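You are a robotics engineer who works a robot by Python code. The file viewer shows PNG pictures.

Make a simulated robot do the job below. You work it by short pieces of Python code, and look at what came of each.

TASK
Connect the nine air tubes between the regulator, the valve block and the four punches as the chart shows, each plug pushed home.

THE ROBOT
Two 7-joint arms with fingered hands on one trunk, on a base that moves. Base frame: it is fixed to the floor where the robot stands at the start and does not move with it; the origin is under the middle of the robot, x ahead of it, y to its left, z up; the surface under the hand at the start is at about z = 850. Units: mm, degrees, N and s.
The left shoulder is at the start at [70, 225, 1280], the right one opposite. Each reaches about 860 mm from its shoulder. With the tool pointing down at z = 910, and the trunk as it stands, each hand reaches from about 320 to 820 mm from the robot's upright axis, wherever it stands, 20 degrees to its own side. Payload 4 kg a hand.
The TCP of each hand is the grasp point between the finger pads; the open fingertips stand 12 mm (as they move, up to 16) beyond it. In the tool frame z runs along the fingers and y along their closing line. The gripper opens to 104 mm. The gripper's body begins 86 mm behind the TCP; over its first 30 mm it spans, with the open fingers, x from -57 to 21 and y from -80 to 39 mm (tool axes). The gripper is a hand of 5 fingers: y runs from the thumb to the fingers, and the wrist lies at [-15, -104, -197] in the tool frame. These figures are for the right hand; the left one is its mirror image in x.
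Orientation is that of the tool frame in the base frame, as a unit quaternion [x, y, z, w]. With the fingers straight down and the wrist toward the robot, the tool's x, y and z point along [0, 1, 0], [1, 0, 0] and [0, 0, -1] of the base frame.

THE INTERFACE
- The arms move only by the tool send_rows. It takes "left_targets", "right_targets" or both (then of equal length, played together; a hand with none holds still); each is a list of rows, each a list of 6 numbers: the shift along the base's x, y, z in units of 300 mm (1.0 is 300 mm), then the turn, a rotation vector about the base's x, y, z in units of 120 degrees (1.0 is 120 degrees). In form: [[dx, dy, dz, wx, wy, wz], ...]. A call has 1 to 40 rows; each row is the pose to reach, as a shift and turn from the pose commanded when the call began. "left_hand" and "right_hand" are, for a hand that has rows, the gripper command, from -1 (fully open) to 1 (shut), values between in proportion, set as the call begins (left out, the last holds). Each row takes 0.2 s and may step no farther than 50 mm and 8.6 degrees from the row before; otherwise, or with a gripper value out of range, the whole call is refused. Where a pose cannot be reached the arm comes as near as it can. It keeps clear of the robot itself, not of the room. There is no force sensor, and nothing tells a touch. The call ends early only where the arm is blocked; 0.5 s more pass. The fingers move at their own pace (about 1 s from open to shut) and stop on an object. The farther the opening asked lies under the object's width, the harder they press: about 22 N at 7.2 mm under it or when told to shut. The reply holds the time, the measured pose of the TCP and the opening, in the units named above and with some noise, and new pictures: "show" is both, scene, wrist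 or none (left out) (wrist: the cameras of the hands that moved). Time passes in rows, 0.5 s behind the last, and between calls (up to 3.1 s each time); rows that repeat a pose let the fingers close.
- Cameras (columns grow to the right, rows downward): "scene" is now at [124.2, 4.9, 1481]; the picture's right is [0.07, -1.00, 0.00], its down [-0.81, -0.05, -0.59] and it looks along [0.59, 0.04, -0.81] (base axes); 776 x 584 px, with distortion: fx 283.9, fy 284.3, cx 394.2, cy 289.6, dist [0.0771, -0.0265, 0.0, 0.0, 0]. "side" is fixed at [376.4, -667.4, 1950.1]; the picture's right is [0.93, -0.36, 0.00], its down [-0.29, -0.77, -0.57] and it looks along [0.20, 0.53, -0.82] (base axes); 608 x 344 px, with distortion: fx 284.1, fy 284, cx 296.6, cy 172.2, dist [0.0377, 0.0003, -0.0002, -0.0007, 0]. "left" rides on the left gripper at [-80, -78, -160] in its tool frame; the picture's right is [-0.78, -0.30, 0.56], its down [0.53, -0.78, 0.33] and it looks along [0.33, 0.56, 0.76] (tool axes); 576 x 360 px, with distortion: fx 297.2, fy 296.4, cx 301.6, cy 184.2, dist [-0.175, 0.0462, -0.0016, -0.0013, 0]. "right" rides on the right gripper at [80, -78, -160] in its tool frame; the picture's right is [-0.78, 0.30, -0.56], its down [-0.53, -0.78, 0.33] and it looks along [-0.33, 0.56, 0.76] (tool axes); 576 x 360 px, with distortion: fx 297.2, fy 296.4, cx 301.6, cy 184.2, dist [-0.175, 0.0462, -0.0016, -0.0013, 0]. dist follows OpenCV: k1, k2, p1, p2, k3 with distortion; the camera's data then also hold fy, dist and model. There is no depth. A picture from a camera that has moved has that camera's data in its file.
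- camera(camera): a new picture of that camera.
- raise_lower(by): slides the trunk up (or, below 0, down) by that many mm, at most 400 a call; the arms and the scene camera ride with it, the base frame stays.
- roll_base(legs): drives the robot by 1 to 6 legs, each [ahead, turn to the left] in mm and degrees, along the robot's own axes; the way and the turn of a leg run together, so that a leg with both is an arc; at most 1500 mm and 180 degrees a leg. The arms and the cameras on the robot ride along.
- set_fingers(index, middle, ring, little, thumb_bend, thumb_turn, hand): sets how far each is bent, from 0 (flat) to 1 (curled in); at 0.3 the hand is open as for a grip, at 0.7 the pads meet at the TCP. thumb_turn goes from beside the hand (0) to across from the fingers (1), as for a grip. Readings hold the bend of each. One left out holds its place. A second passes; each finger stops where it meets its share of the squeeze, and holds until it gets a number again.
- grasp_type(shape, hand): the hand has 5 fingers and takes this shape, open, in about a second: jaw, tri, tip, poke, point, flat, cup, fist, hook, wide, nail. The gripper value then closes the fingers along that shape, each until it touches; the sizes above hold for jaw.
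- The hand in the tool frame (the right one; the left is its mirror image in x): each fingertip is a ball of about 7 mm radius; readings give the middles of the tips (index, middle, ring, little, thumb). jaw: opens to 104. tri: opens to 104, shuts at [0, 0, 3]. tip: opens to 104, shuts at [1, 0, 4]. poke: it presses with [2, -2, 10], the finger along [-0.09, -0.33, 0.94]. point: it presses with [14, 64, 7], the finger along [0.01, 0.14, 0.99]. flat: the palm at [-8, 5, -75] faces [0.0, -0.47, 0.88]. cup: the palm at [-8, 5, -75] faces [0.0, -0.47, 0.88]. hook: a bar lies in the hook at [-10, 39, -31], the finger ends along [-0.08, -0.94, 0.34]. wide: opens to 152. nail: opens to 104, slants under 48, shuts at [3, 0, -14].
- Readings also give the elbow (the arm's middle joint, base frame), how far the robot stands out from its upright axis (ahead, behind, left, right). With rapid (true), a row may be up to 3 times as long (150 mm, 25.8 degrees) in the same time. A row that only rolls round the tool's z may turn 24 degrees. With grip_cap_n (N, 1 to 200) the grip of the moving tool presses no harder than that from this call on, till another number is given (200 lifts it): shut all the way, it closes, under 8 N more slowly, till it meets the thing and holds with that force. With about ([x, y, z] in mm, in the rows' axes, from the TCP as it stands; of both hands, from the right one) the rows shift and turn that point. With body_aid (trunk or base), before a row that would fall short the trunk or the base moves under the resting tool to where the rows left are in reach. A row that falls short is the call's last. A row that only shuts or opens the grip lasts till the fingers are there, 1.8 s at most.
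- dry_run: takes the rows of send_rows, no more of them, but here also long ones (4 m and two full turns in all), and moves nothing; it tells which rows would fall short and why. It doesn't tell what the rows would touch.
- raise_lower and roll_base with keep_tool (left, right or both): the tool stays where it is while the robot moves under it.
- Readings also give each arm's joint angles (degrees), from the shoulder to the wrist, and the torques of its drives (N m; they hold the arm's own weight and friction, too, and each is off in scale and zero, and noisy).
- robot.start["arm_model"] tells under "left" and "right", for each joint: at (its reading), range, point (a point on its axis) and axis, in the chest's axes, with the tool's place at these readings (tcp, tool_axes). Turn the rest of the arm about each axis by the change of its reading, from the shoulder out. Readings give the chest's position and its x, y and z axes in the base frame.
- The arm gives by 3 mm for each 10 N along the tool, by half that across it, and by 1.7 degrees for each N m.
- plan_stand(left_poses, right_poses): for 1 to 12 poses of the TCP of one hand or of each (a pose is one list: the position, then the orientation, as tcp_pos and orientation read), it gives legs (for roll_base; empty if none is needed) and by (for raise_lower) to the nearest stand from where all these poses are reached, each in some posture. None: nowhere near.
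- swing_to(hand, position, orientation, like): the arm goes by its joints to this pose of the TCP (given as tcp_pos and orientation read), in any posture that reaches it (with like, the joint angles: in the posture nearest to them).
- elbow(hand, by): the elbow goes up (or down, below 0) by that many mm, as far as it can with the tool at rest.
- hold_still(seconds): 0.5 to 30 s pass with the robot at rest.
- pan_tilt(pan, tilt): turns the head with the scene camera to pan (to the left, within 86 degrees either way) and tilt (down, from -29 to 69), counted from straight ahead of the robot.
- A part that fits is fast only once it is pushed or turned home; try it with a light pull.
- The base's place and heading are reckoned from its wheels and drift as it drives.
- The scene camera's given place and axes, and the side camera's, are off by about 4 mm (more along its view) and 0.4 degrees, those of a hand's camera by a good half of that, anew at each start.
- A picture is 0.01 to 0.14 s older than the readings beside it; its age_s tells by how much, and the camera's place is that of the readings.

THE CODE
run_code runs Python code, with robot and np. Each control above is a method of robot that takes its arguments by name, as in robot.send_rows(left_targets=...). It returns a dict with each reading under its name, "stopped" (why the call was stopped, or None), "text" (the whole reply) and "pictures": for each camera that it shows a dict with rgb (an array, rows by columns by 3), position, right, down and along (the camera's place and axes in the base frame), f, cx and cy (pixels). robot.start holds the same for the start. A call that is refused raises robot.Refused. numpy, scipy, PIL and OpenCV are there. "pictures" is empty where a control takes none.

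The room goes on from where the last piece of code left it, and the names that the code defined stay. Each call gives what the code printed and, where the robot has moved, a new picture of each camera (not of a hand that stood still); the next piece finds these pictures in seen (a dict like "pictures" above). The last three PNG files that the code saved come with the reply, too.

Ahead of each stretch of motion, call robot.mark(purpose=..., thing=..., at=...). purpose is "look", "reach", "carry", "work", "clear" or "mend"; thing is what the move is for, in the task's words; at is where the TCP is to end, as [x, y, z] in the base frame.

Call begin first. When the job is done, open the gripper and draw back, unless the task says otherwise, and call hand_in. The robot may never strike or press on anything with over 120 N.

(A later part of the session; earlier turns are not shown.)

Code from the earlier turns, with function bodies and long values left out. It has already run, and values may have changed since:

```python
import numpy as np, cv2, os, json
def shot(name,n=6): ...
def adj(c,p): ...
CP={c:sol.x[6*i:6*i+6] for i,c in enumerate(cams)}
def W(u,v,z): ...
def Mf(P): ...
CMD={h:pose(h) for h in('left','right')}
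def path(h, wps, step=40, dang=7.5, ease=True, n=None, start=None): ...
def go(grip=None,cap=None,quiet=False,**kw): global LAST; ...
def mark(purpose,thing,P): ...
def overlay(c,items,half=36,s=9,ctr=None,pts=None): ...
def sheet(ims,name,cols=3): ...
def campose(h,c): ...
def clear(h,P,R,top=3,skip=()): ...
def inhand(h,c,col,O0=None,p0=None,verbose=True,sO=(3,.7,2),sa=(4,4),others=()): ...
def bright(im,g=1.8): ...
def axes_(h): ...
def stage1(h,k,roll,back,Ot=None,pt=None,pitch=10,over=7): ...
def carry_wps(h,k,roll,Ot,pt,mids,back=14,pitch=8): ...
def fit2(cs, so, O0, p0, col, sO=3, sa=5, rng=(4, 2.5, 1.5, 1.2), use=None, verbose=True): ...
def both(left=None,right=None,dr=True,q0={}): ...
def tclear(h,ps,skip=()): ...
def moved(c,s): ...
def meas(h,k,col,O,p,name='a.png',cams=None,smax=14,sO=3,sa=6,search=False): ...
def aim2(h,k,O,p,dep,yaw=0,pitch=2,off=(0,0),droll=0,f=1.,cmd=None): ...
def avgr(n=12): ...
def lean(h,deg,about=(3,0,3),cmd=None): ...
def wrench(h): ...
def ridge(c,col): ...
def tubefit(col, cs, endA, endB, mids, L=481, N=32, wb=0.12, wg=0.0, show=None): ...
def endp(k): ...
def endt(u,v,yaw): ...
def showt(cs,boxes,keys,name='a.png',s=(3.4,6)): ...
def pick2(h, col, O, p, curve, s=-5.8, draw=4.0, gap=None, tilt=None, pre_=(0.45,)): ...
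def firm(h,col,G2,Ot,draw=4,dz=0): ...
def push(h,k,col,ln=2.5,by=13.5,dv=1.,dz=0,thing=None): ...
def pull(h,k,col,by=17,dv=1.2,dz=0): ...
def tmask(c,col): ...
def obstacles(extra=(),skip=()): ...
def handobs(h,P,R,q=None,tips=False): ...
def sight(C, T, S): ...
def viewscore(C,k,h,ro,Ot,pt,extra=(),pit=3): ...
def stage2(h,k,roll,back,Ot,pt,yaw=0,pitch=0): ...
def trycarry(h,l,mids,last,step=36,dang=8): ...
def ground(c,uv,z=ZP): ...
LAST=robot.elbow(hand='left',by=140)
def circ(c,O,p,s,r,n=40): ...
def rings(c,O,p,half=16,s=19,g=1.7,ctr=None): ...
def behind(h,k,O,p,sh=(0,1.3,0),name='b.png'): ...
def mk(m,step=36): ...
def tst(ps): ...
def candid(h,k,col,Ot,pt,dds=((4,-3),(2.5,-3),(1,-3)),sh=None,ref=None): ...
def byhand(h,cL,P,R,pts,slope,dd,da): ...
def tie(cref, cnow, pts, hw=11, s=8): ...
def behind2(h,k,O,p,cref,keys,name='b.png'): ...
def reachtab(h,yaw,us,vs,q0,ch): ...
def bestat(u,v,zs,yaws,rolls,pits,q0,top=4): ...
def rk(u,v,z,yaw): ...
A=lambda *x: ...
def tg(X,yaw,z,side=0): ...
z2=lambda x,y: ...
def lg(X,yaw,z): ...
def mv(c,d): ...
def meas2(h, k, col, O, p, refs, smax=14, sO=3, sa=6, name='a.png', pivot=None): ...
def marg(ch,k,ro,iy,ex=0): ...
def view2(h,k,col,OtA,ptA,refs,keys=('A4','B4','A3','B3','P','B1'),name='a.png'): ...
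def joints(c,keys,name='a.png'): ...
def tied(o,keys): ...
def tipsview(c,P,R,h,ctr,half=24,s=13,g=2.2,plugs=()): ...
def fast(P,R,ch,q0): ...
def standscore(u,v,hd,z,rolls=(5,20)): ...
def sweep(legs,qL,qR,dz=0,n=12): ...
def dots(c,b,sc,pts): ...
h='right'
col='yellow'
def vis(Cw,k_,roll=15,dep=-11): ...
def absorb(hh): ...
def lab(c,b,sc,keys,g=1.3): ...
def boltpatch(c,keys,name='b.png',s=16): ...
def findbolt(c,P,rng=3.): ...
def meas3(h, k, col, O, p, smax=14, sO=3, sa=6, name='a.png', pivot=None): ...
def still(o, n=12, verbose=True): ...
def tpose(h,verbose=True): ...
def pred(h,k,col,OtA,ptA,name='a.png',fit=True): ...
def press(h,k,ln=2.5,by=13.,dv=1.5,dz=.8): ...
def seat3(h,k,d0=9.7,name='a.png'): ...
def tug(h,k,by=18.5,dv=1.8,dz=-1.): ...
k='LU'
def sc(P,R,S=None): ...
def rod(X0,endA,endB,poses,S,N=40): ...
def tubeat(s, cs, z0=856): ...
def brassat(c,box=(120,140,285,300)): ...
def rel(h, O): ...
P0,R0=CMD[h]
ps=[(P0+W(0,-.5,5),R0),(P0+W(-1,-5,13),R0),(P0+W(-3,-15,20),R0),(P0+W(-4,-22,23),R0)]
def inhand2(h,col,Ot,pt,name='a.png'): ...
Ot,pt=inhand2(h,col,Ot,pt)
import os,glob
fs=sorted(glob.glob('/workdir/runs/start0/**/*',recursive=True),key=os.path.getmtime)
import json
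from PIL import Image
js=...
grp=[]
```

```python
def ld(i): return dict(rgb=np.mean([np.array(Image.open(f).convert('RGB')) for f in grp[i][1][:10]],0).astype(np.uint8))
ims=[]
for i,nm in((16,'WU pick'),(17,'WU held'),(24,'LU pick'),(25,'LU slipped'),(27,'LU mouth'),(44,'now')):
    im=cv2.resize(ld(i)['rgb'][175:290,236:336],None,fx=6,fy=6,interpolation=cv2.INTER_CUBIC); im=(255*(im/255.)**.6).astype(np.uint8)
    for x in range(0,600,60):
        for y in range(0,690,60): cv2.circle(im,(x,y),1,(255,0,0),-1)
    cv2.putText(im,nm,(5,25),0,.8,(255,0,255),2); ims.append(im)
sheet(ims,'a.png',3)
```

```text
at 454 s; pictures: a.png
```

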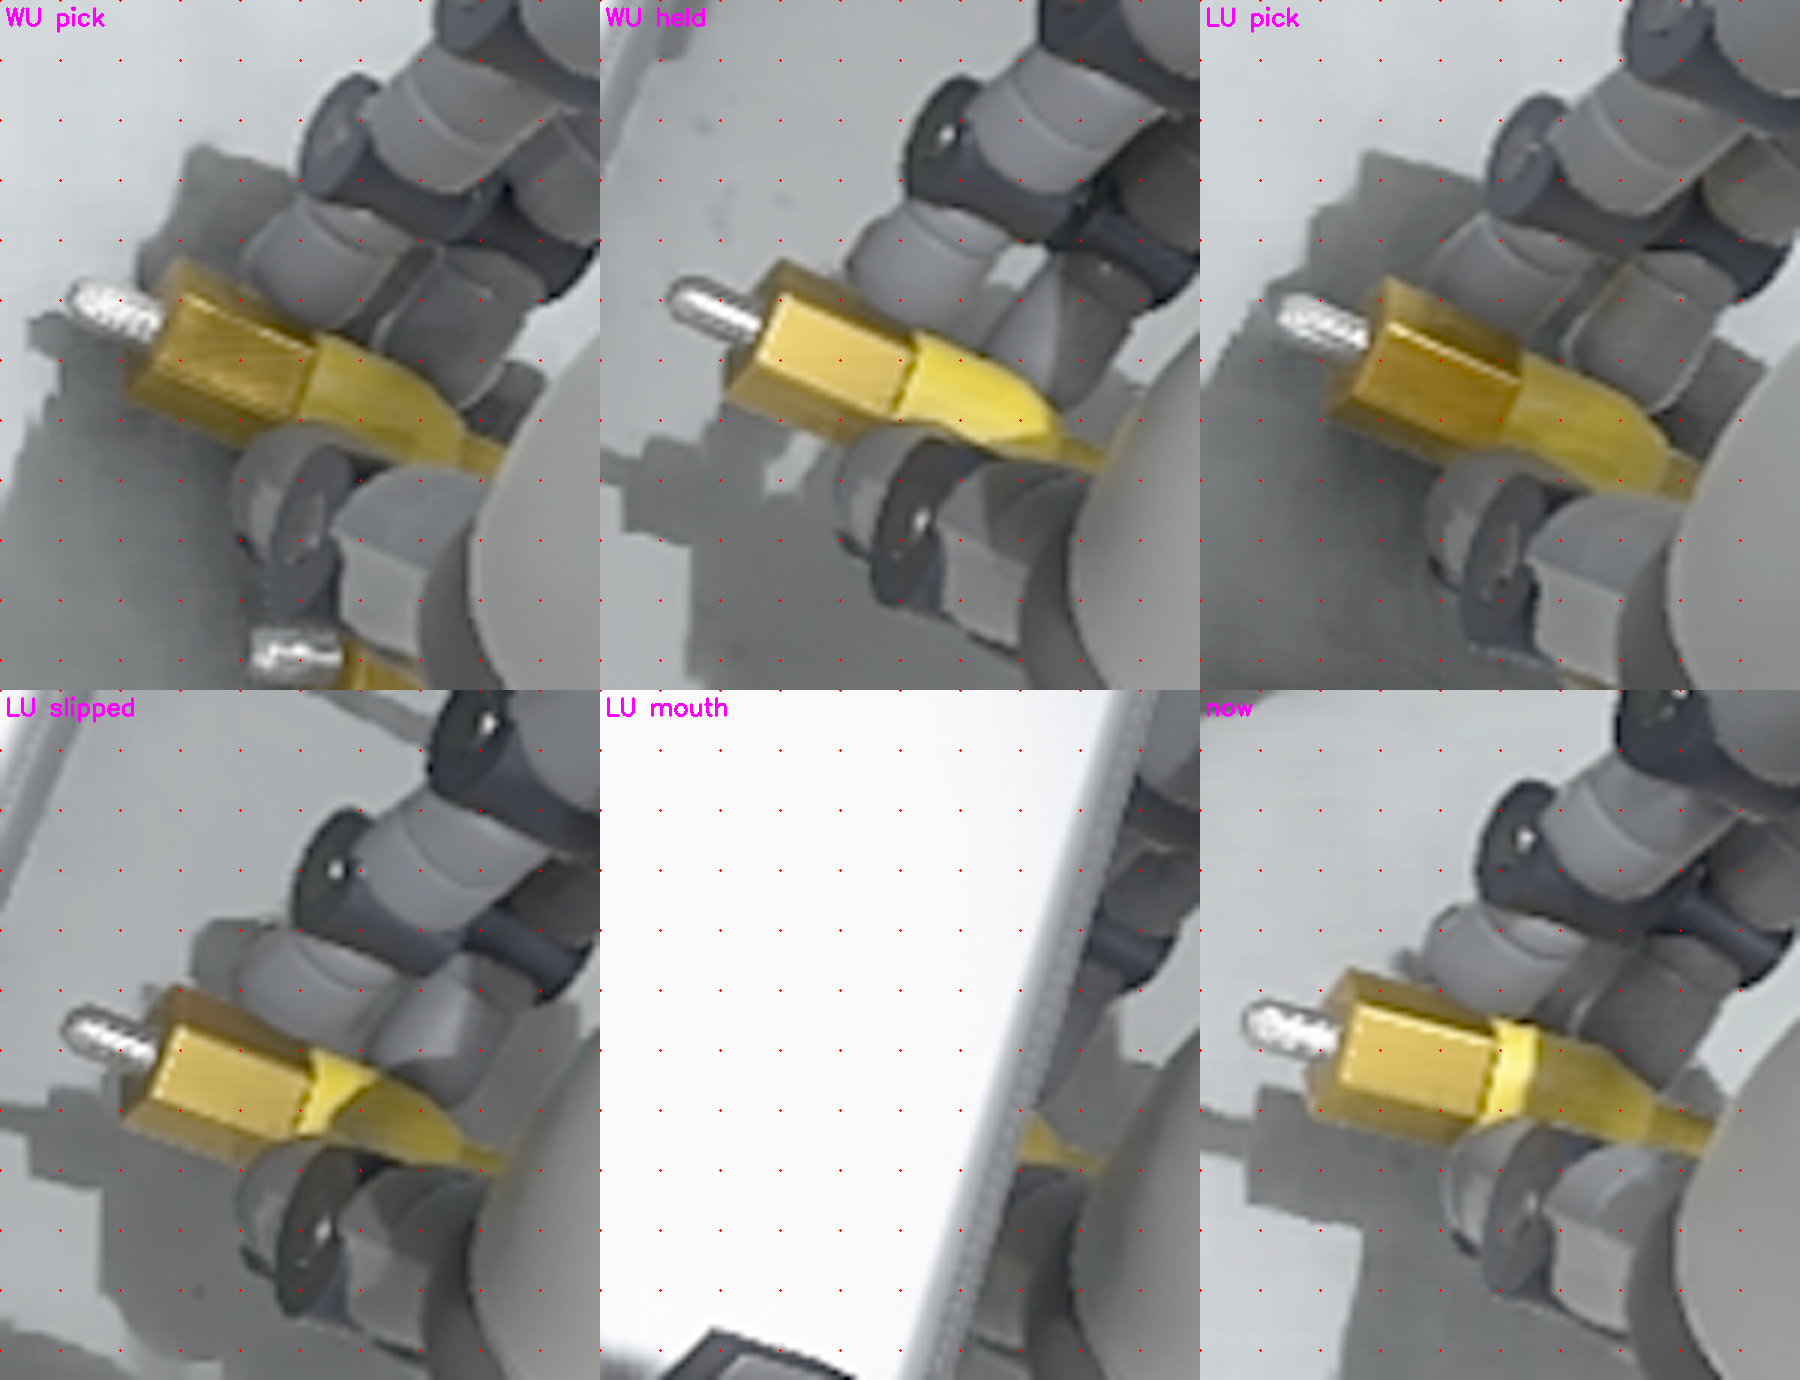

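```python
js=sorted(glob.glob('/workdir/runs/start0/pics/*_right.json'),key=lambda f:int(os.path.basename(f).split('_')[0]))
grpA=[]
for f in js:
    j=json.load(open(f)); P=np.array(j['position'] if 'position' in j else j['camera']['position'])
    if not grpA or np.linalg.norm(grpA[-1][0]-P)>1e-6: grpA.append([P,[]])
    grpA[-1][1].append(f[:-5]+'.png')
sel=[]
for i,(P,f) in enumerate(grpA):
    im=np.array(Image.open(f[0]).convert('RGB')).astype(float)[228:246,262:284]
    if (im[...,0]-im[...,2]>25).mean()>.4 and len(f)>2: sel.append(i)
print(len(grpA),len(sel))
ims=[]
for i in sel:
    P,f=grpA[i]; im=np.mean([np.array(Image.open(q).convert('RGB')) for q in f[:4]],0)[180:285,238:328].astype(np.uint8); im=cv2.resize(im,None,fx=2,fy=2,interpolation=cv2.INTER_CUBIC); im=(255*(im/255.)**.6).astype(np.uint8)
    m=Mf(P); cv2.putText(im,'%d: %d %d %d'%(i,*m),(2,12),0,.42,(255,0,255),1); ims.append(im)
sheet(ims[:60],'a.png',10)
if len(ims)>60: sheet(ims[60:120],'b.png',10)
```

```text
262 57
at 454 s; pictures: a.png
```

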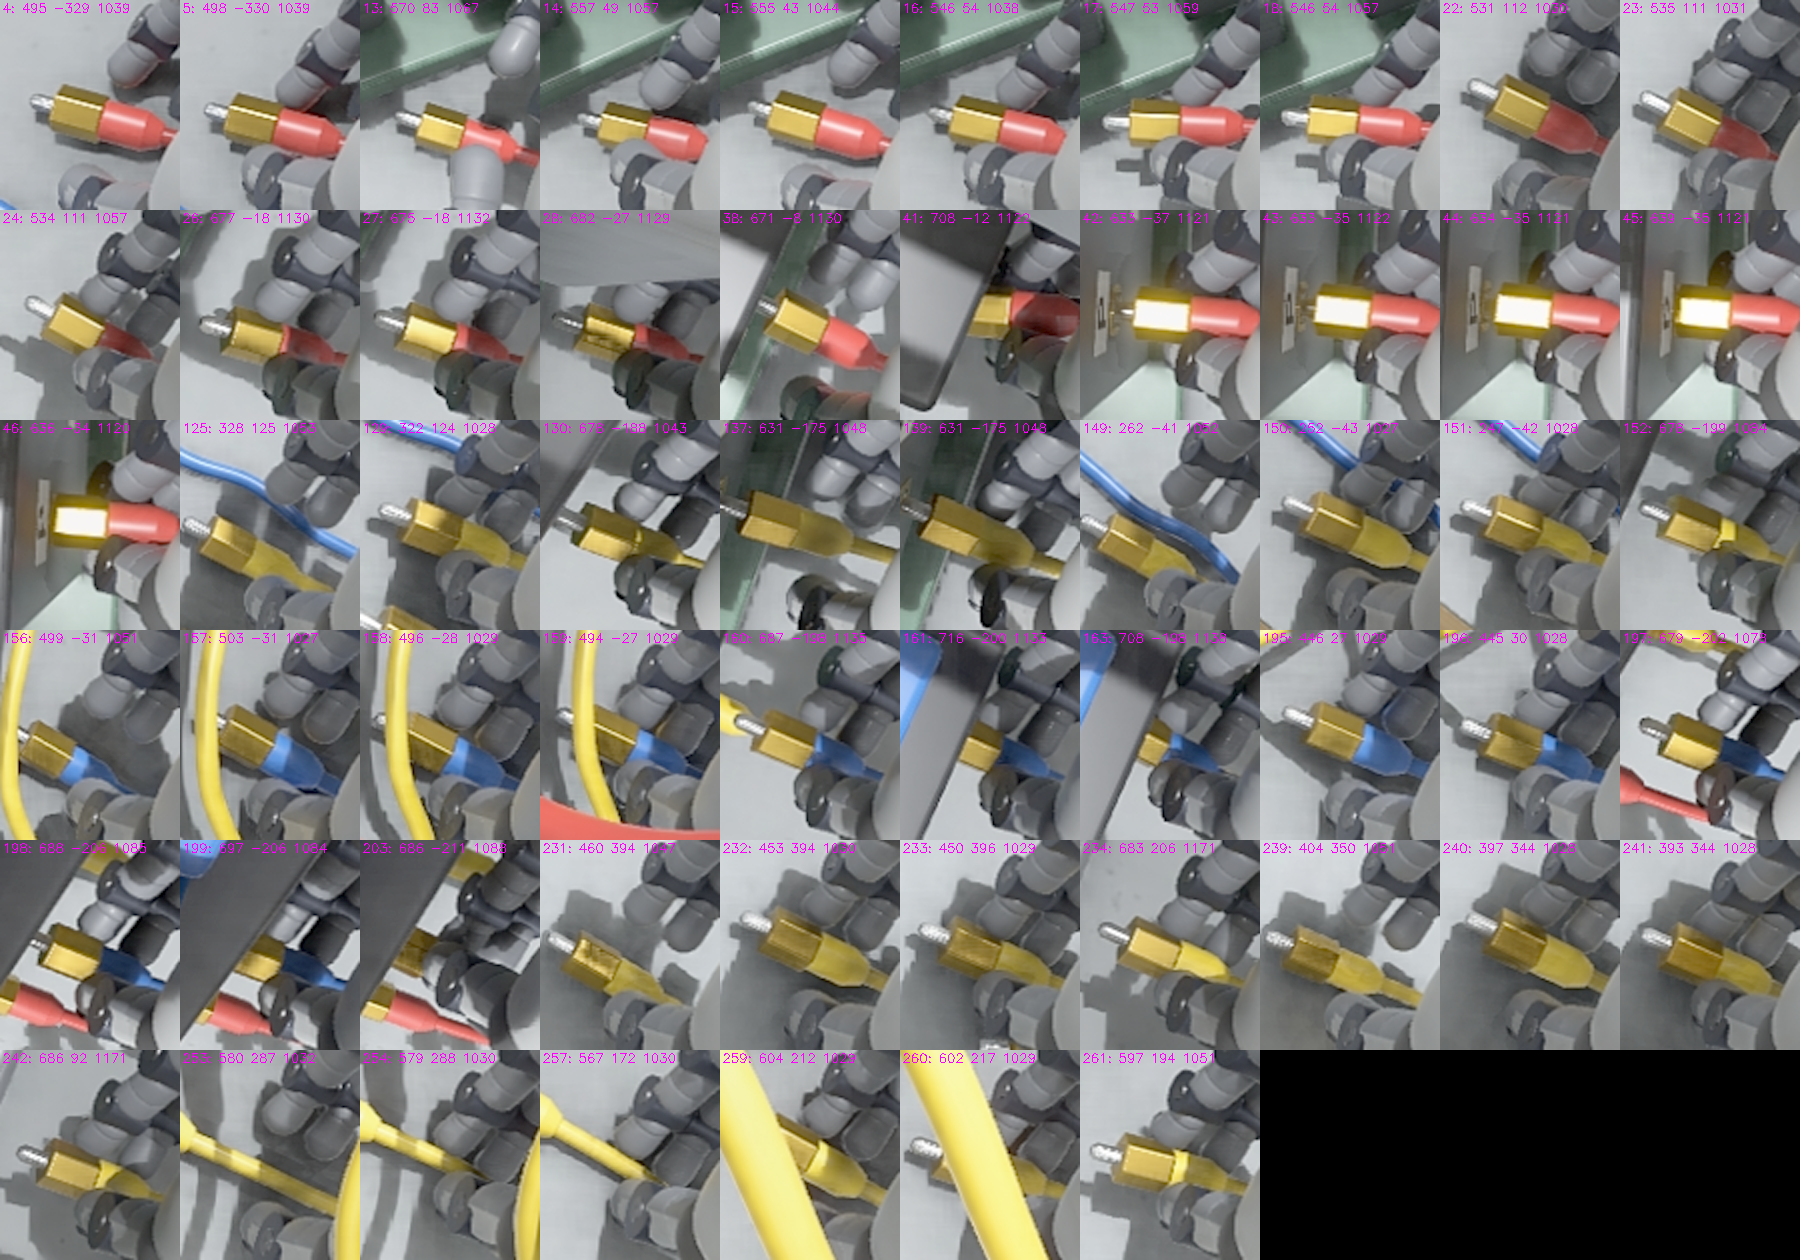

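```python
ims=[]
for i in (26,130,152,160,197,234,242,261):
    P,f=grpA[i]; im=np.mean([np.array(Image.open(q).convert('RGB')) for q in f[:6]],0)[180:285,238:328].astype(np.uint8); im=cv2.resize(im,None,fx=5,fy=5,interpolation=cv2.INTER_CUBIC); im=(255*(im/255.)**.55).astype(np.uint8)
    for x in range(0,450,50):
        for y in range(0,525,50): cv2.circle(im,(x,y),1,(255,0,0),-1)
    cv2.putText(im,str(i),(5,25),0,.8,(255,0,255),2); ims.append(im)
sheet(ims,'a.png',4)
```

```text
at 454 s; pictures: a.png
```

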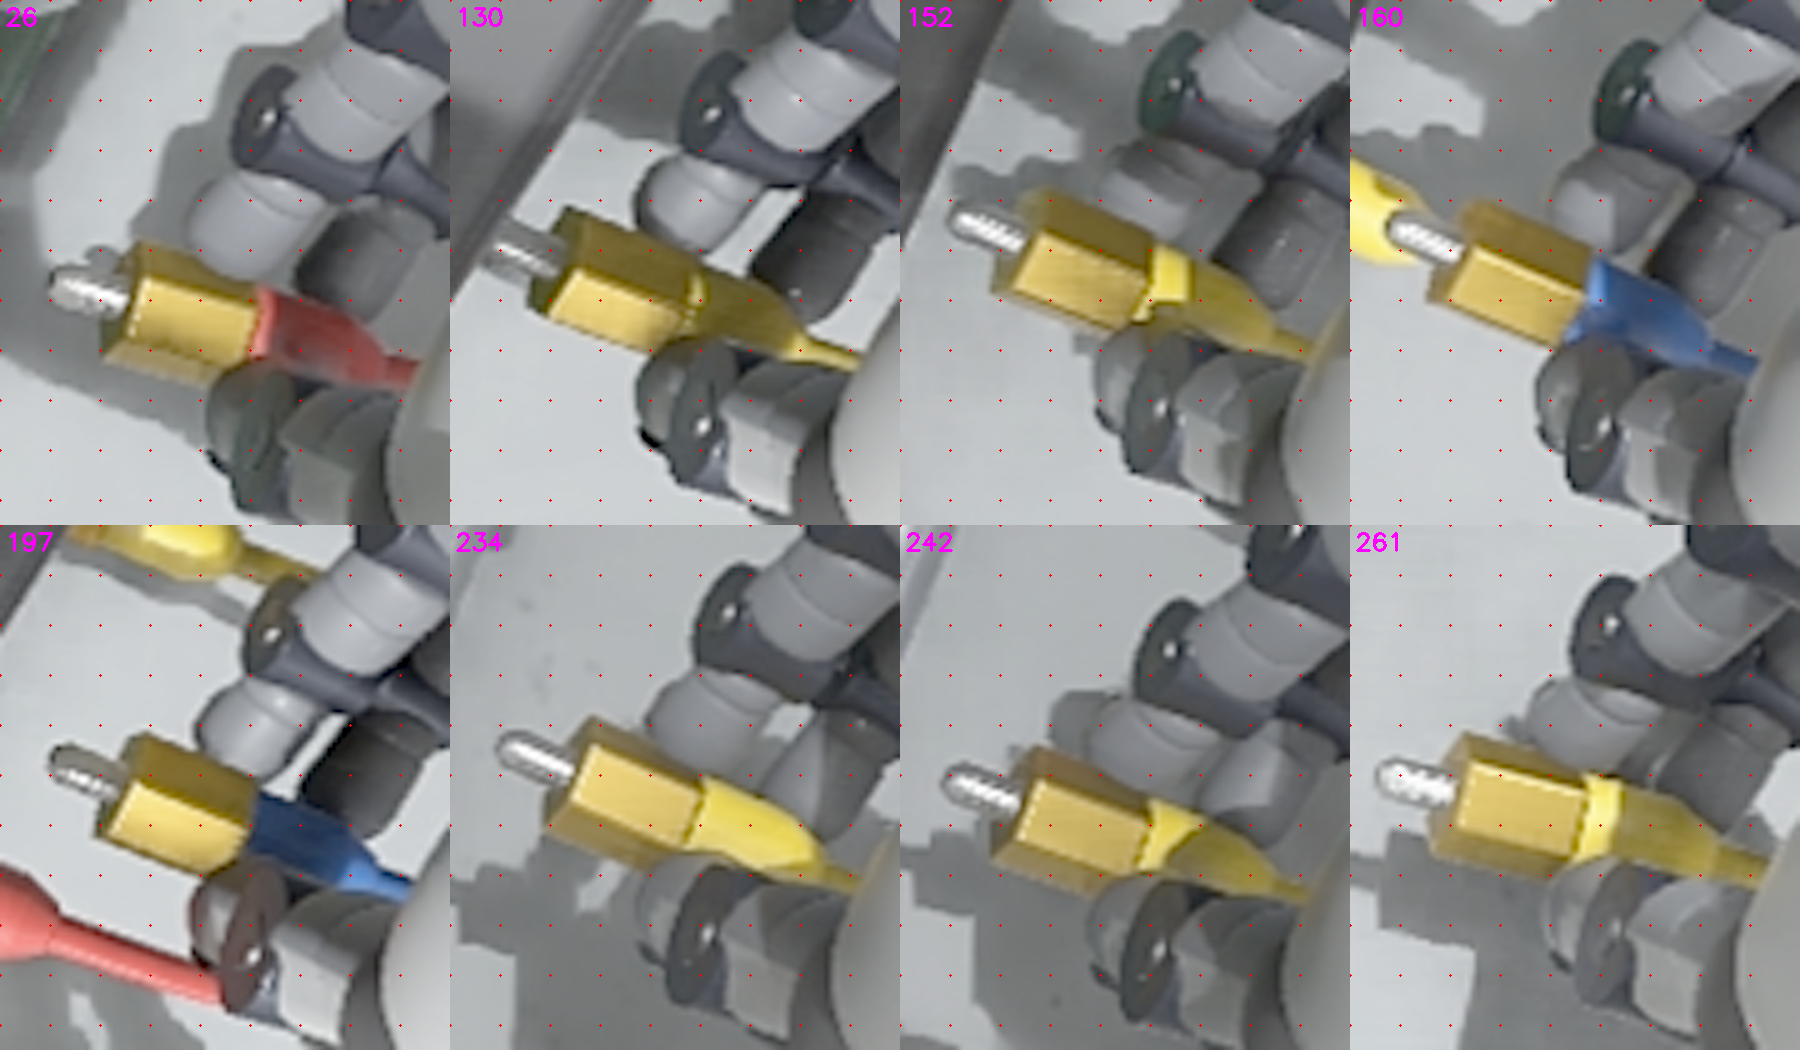

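```python
Ot=np.array([7.6,-3.0,4.3])@axes_(h); pt=np.array([1,-np.tan(np.radians(14.6)),-.02])@axes_(h); pt/=np.linalg.norm(pt)
for roll in(5,15,25):
    G=stage1(h,k,roll,-13.5,Ot,pt,2); G=lean(h,2.5,(9,0,4),cmd=G); print(roll,clear(h,*G,top=3),tclear(h,[G],skip=('y2',))['red'])
roll=15
wp=carry_wps(h,k,roll,Ot,pt,[(590,88,920,38,4,2),(590,78,965,16,11,4),(605,73,984,3,15,3)],back=18,pitch=3)
ps=path(h,wp,step=28,dang=7); qs=both(right=ps); print([clear(h,*q,top=1)[0] for q in ps]); print(tclear(h,ps,skip=('y2',)))
```

```text
5 [(1.0, 'L', 32), (22.8, 'W', 10), (40.1, 'block', 22)] (74, 0)
15 [(1.1, 'L', 32), (35.6, 'block', 20), (39.0, 'Ldie', 24)] (61, 0)
25 [(1.2, 'L', 32), (28.6, 'block', 20), (36.9, 'Ldie', 24)] (50, 0)
right 9 margin 16 end q [ 56  26 -75  71  49 -97 154] clear (30.8, 'L', 33)
arms apart 180 at 0
['every row is in reach']
[(50.1, 'W', 0), (38.9, 'W', 0), (33.2, 'W', 0), (35.8, 'W', 0), (44.6, 'W', 1), (52.2, 'L', 0), (59.1, 'L', 1), (40.7, 'L', 33), (30.8, 'L', 33)]
{'red': (50, 1), 'y3': (113, 0), 'bb': (101, 2), 'y4': (233, 3), 'ba': (223, 3), 'y1': (36, 0), 'bc': (114, 0), 'bd': (135, 0)}
at 454 s; pictures: scene, side
```

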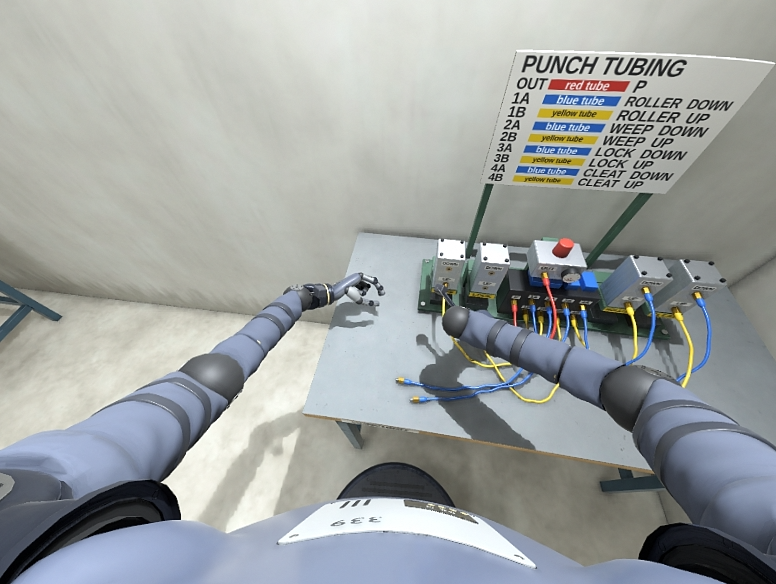

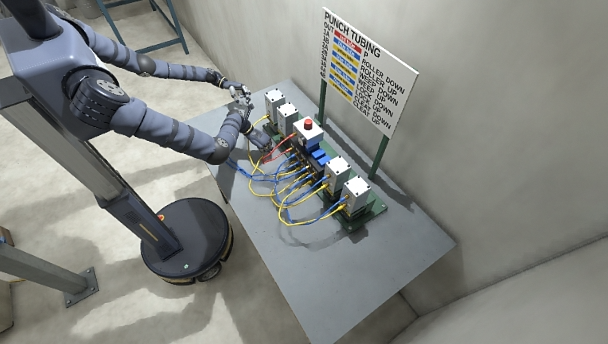

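```python
mark('carry','yellow tube: LOCK UP',ps[-1][0]); go(right=ps); r0=LAST
def crop(c): 
    im=cv2.resize(c['rgb'][180:285,238:328],None,fx=5,fy=5,interpolation=cv2.INTER_CUBIC); im=(255*(im/255.)**.55).astype(np.uint8)
    for x in range(0,450,50):
        for y in range(0,525,50): cv2.circle(im,(x,y),1,(255,0,0),-1)
    return im
def ldA(i): return dict(rgb=np.mean([np.array(Image.open(f).convert('RGB')) for f in grpA[i][1][:8]],0).astype(np.uint8))
c=shot(h,6); Ot,pt,O,p=inhand(h,c,col,Ot,pt); sheet([crop(ldA(234)),crop(ldA(261)),crop(c)],'b.png',3)
O,p=meas3(h,k,col,O,p,smax=26)
```

```text
right: uvz [622.64  69.88 988.1 ] err [-0.54  0.08  1.16] rot [ 0.11 -0.25  0.31] gap 4.6 q [44, 21, -53, 71, 30, -105, 144] chest z 1435.3
plug [628.39  71.86 983.88] yaw 1.5 pitch 5.5 x [-0.06 -0.4  -0.02 -1.98 -2.13  0.11] sd [0.31 0.49 1.19 1.02 2.46] n [29] cost 18.9
right in hand (p,y,d): joint [ 7.54 -3.4   4.28] dir deg [-16.25  -3.21] | index [11.39 10.    3.13] middle [-8.68 11.9   4.43] thumb [ -1.45 -11.1    3.47]
still [[0.44, -0.35, 0.97], [-1.01, 0.34, 0.92], [0.15, -0.34, 1.0]]
tip-port [-19.1  -0.3   0.4] miss [0.2 2.4] yaw 1.6 pitch 6.1 
 in hand [ 7.1 -3.2  4.2] [-7.3  1.1  5.2] true-cmd [-0.5 -1.4 -0.2] cam [ 2.5 -0.9 -0.6] 3 F [0. 0. 0.] [[11.4, 10.0, 3.1], [-8.7, 11.9, 4.4], [-1.4, -11.1, 3.5]]
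at 456 s; pictures: scene, right, side, b.png, a.png
```

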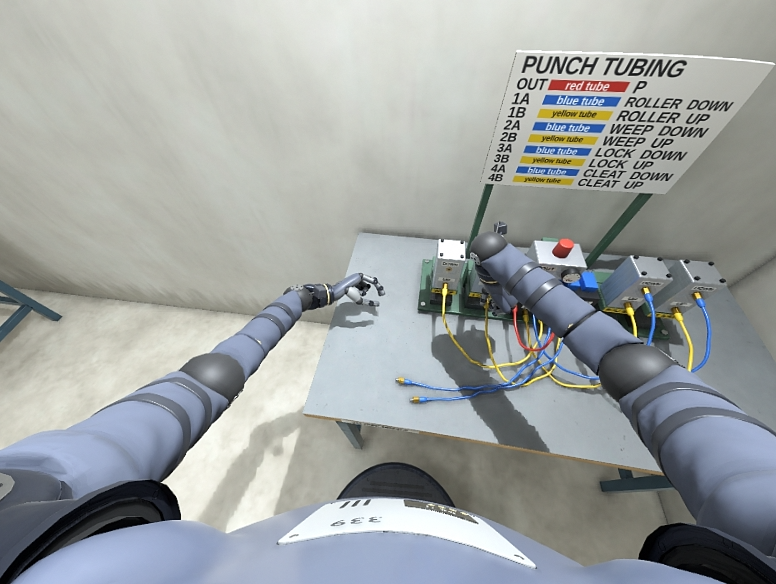

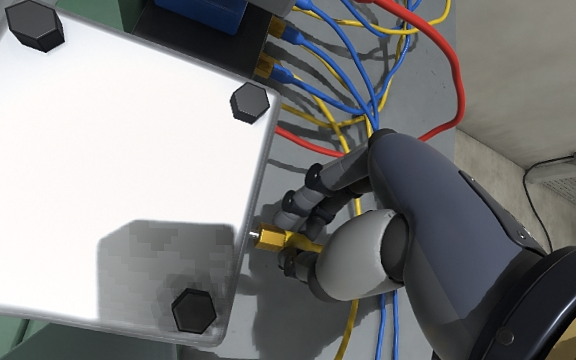

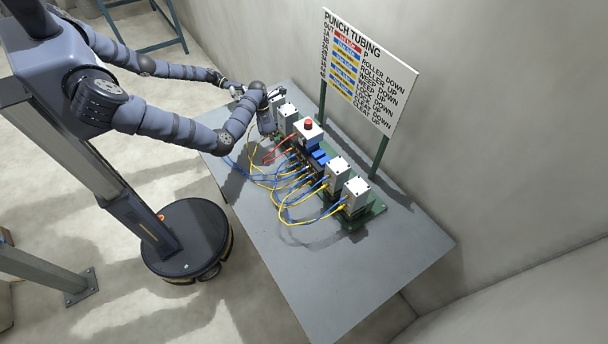

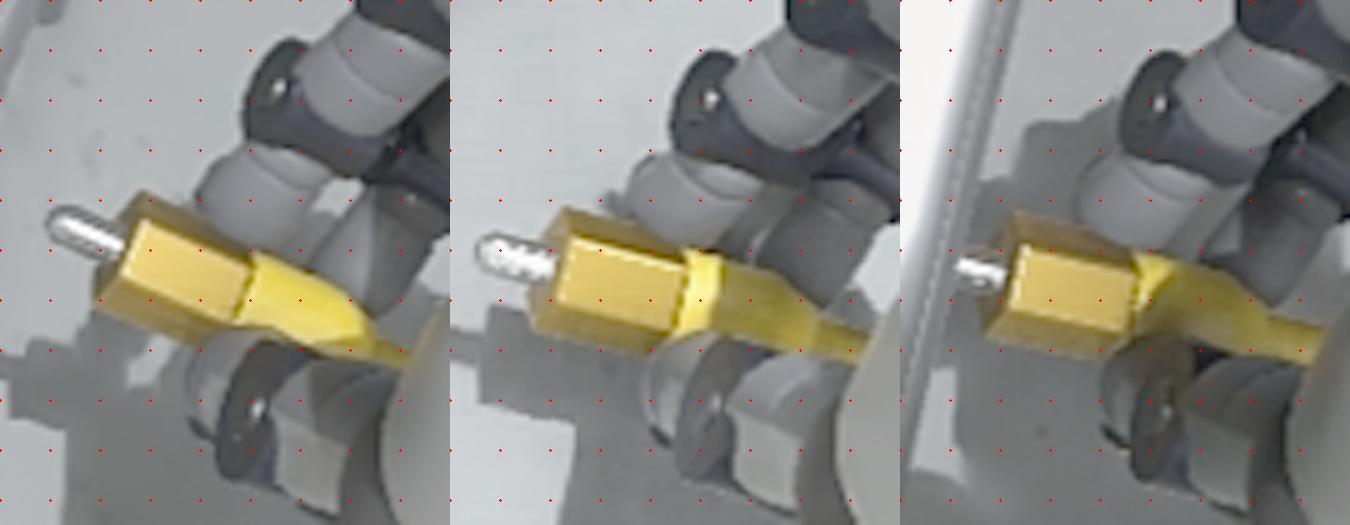

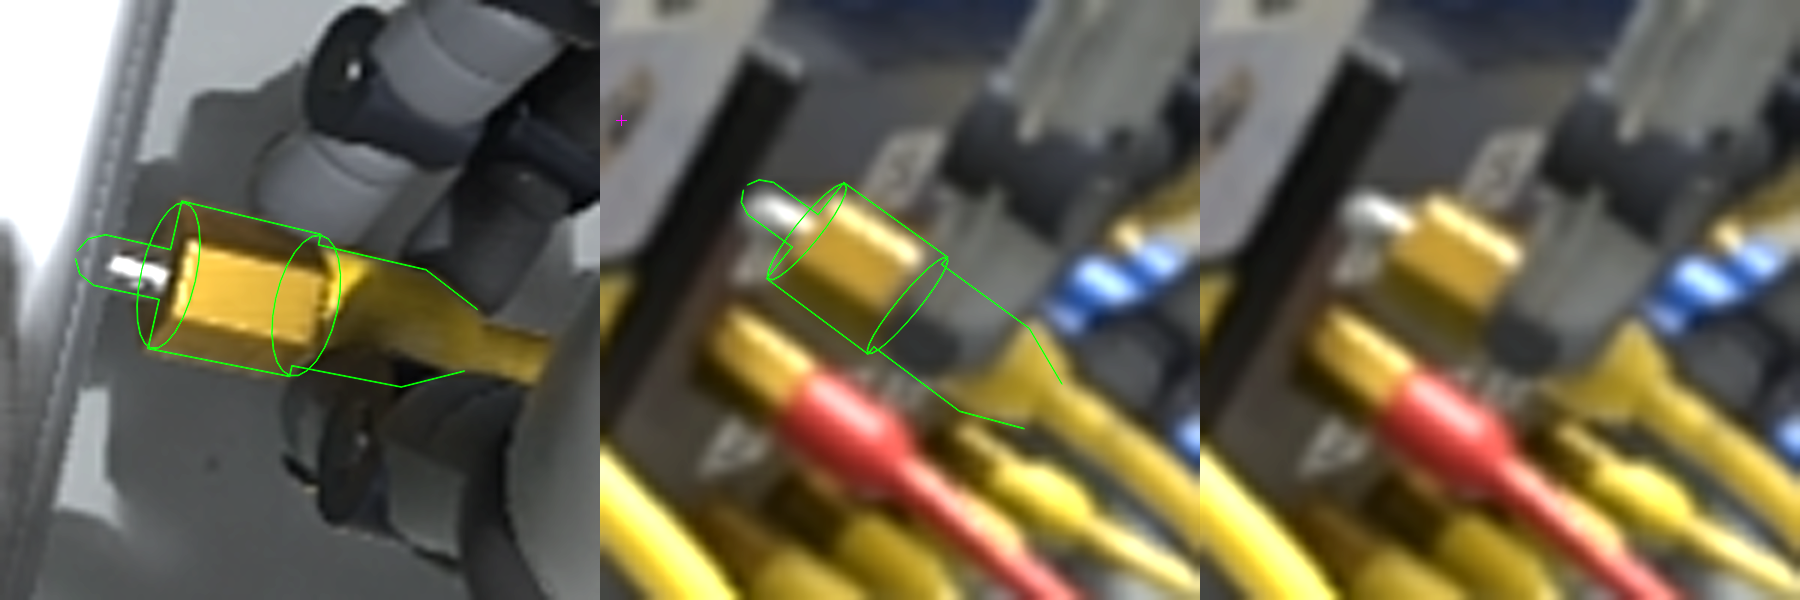

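```python
Pt,Rt,_=tpose(h,False); OtA=Rt.T@(O-Pt); ptA=Rt.T@p
a1=aim2(h,k,O,p,-10,pitch=2.5,f=.8); a2=aim2(h,k,O,p,-3,pitch=2.5,off=(.6,.2)); print(clear(h,*a2))
mark('carry','yellow tube: LOCK UP',a2[0]); go(right=[a1,a2]); r0=LAST
O,p,O2,p2=pred(h,k,col,OtA,ptA)
```

```text
[(9.2, 'L', 33), (42.3, 'W', 10), (45.4, 'block', 20)]
right: uvz [638.35  71.46 988.2 ] err [-1.   -0.19 -0.63] rot [ 0.23 -0.52  0.1 ] gap 4.6 q [48, 18, -53, 62, 31, -105, 141] chest z 1435.5
rigid: tip [-2.5 -0.  -0. ] yaw -0.1 pitch 2.8 true-cmd [ 0.  -1.9 -0.7] [ 0.3 -0.4  0.1] F [0. 0. 0.] [[11.4, 10.0, 3.1], [-8.7, 11.9, 4.4], [-1.4, -11.1, 3.5]]
left fit: tip [-1.1 -0.   1.4] pitch 4.0 in hand [ 8.2 -3.7  3.3]
at 457 s; pictures: scene, right, side, a.png
```

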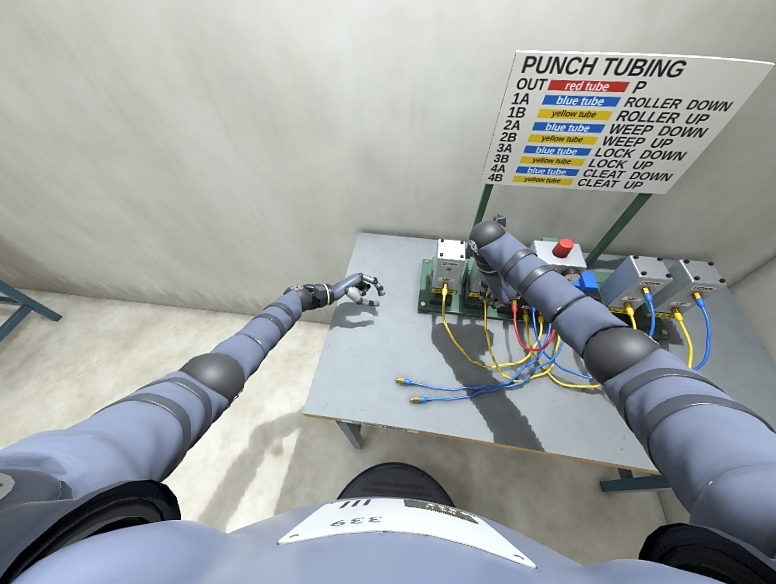

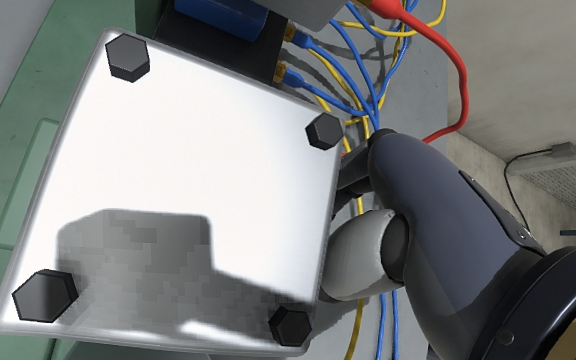

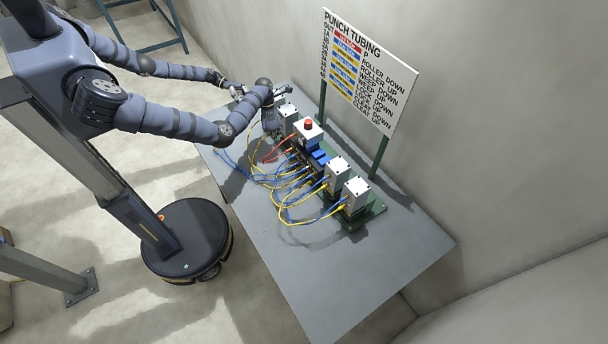

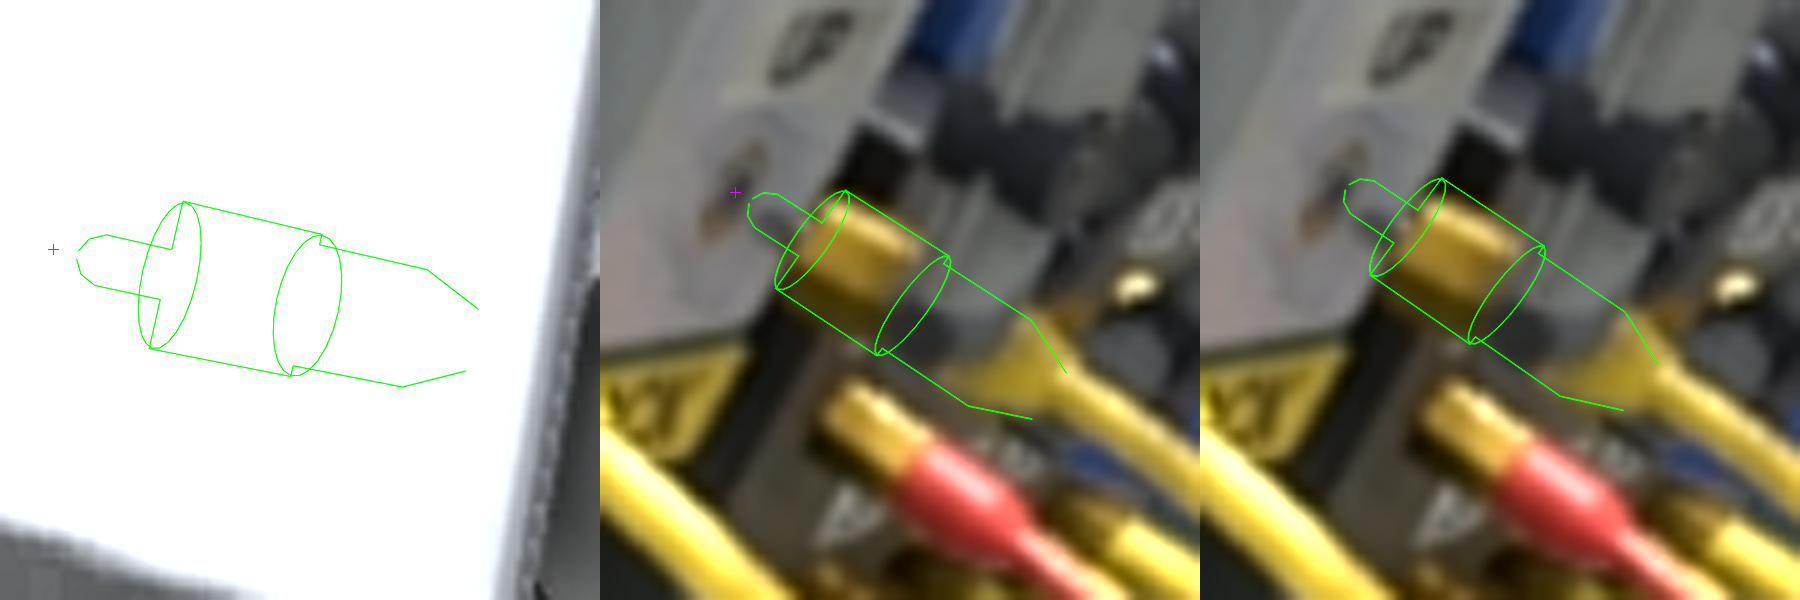

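```python
P0,R0=CMD[h]; ps=[(P0+W(2.2,.2,.2),R0),(P0+W(4.6,.3,.3),R0),(P0+W(7,.4,.3),R0),(P0+W(9.5,.6,.4),R0)]
mark('work','yellow tube: LOCK UP',ps[-1][0]); go(right=ps)
O,p,O2,p2=pred(h,k,col,OtA,ptA); wrench(h)
```

```text
right: uvz [645.42  72.23 988.6 ] err [-3.42 -0.02 -0.63] rot [ 0.12 -0.49  0.1 ] gap 4.7 q [49, 17, -53, 59, 31, -104, 140] chest z 1435.6
rigid: tip [ 4.2 -0.7 -0.3] yaw -0.0 pitch 2.8 true-cmd [-2.8 -3.2 -1.4] [ 0.2 -0.3  0.1] F [ 5.7  0.5 -0.9] [[11.1, 9.7, 3.2], [-8.7, 11.9, 4.4], [-3.2, -9.8, 3.2]]
left fit: tip [ 3.9 -0.7  1. ] pitch 2.3 in hand [ 6.6 -3.5  2.7]
dt [ 2.25 -1.65  0.69 -0.06 -0.28  0.96  0.01] per N at tcp [ 0.44 -0.15  0.13  0.15 -0.07  0.21  0.02] ratio [ 5. 11.  5. -0.  4.  4.  0.] F [13.  1. -3.] M [-0.1  1.8 -0.4]
at 458 s; pictures: scene, right, side, a.png
```

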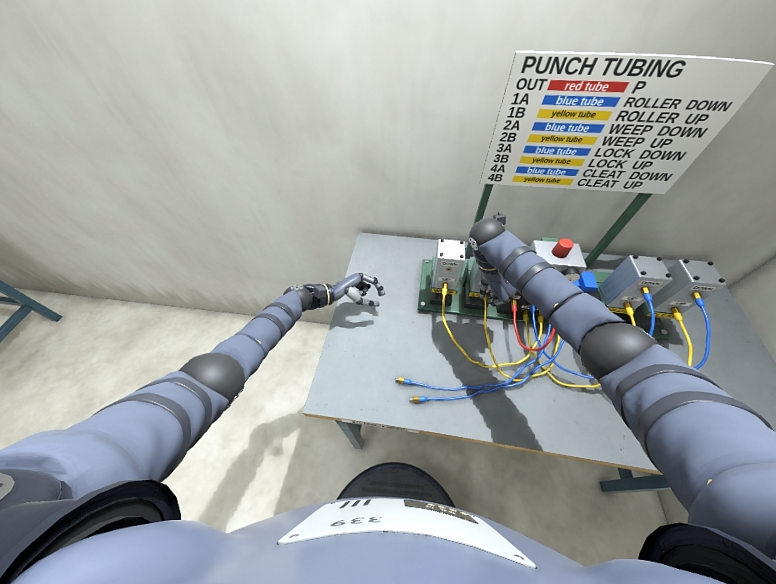

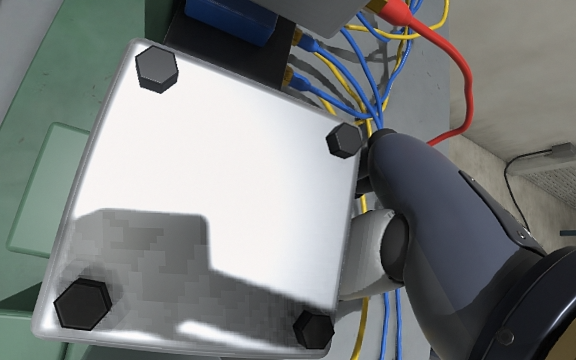

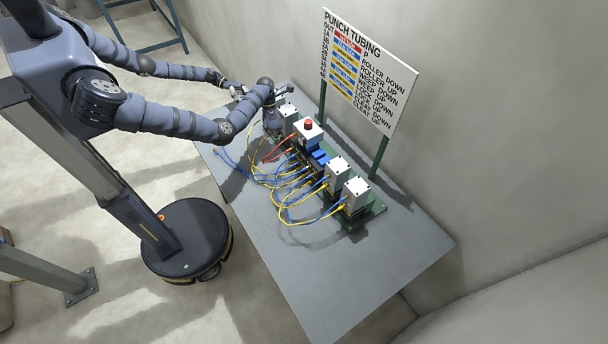

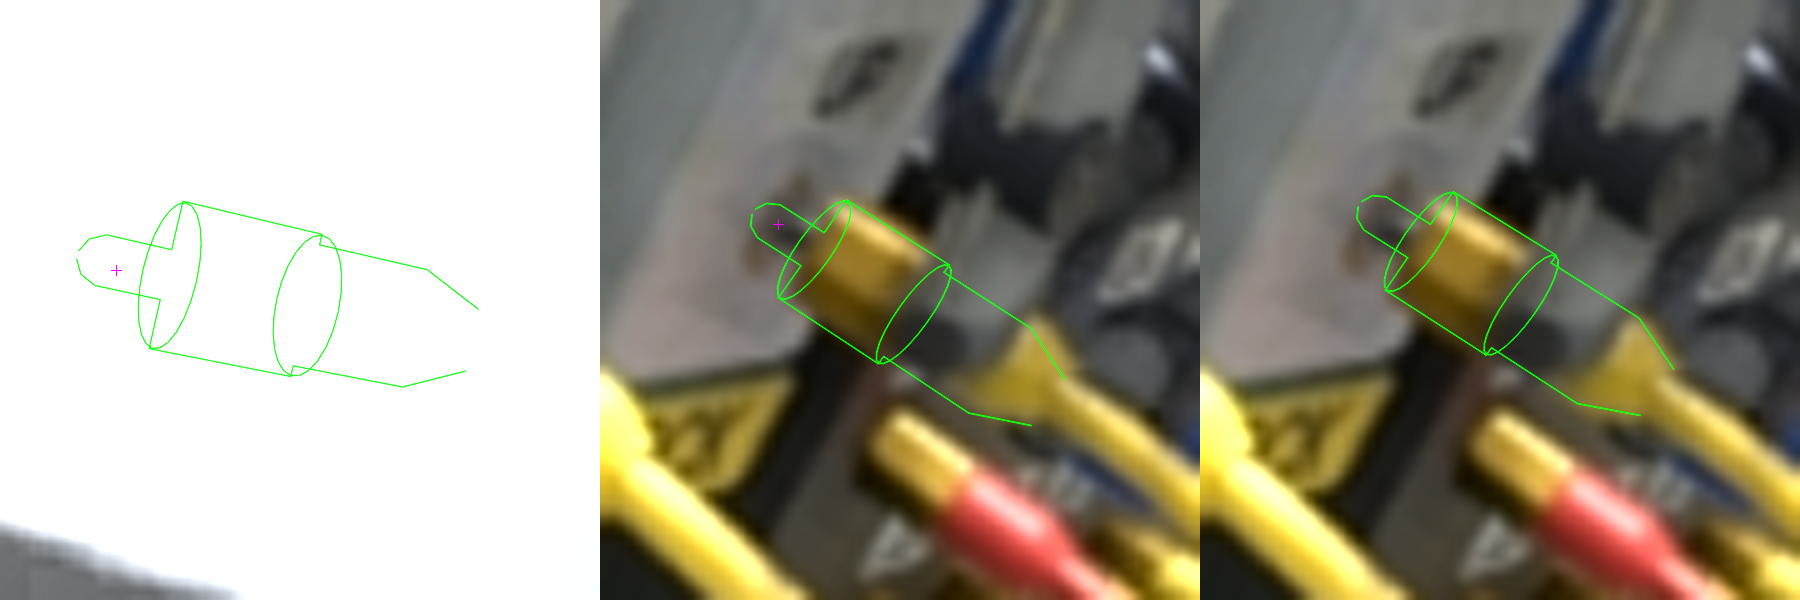

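```python
press(h,k,2.5,14.3,2.8,1.0); O,p=seat3(h,k); wrench(h)
```

```text
right: uvz [654.29  73.19 990.6 ] err [-8.69 -2.    0.74] rot [-0.2   0.28  0.03] gap 5.2 q [51, 16, -55, 56, 31, -102, 142] chest z 1436.3
depth 9.0 miss [-0.   0.2] pitch -0.7 in hand [ 2.9 -2.5  3.5] if home [ 3.6 -2.4  3.9] 
 true-cmd [-8.2 -5.5 -0.8] tcp-port [-20.5  -2.2   3.4] F [16.9  0.8  0.6] [[11.9, 10.6, 3.2], [-8.4, 13.0, 5.7], [-4.6, -8.9, 2.4]]
dt [ 8.13 -3.81  2.06  1.47 -1.    3.21  0.22] per N at tcp [ 0.44 -0.15  0.13  0.15 -0.07  0.21  0.02] ratio [19. 25. 16. 10. 15. 15. 11.] F [29.  1. -3.] M [-0.3  3.  -0.7]
at 459 s; pictures: scene, right, side, a.png
```

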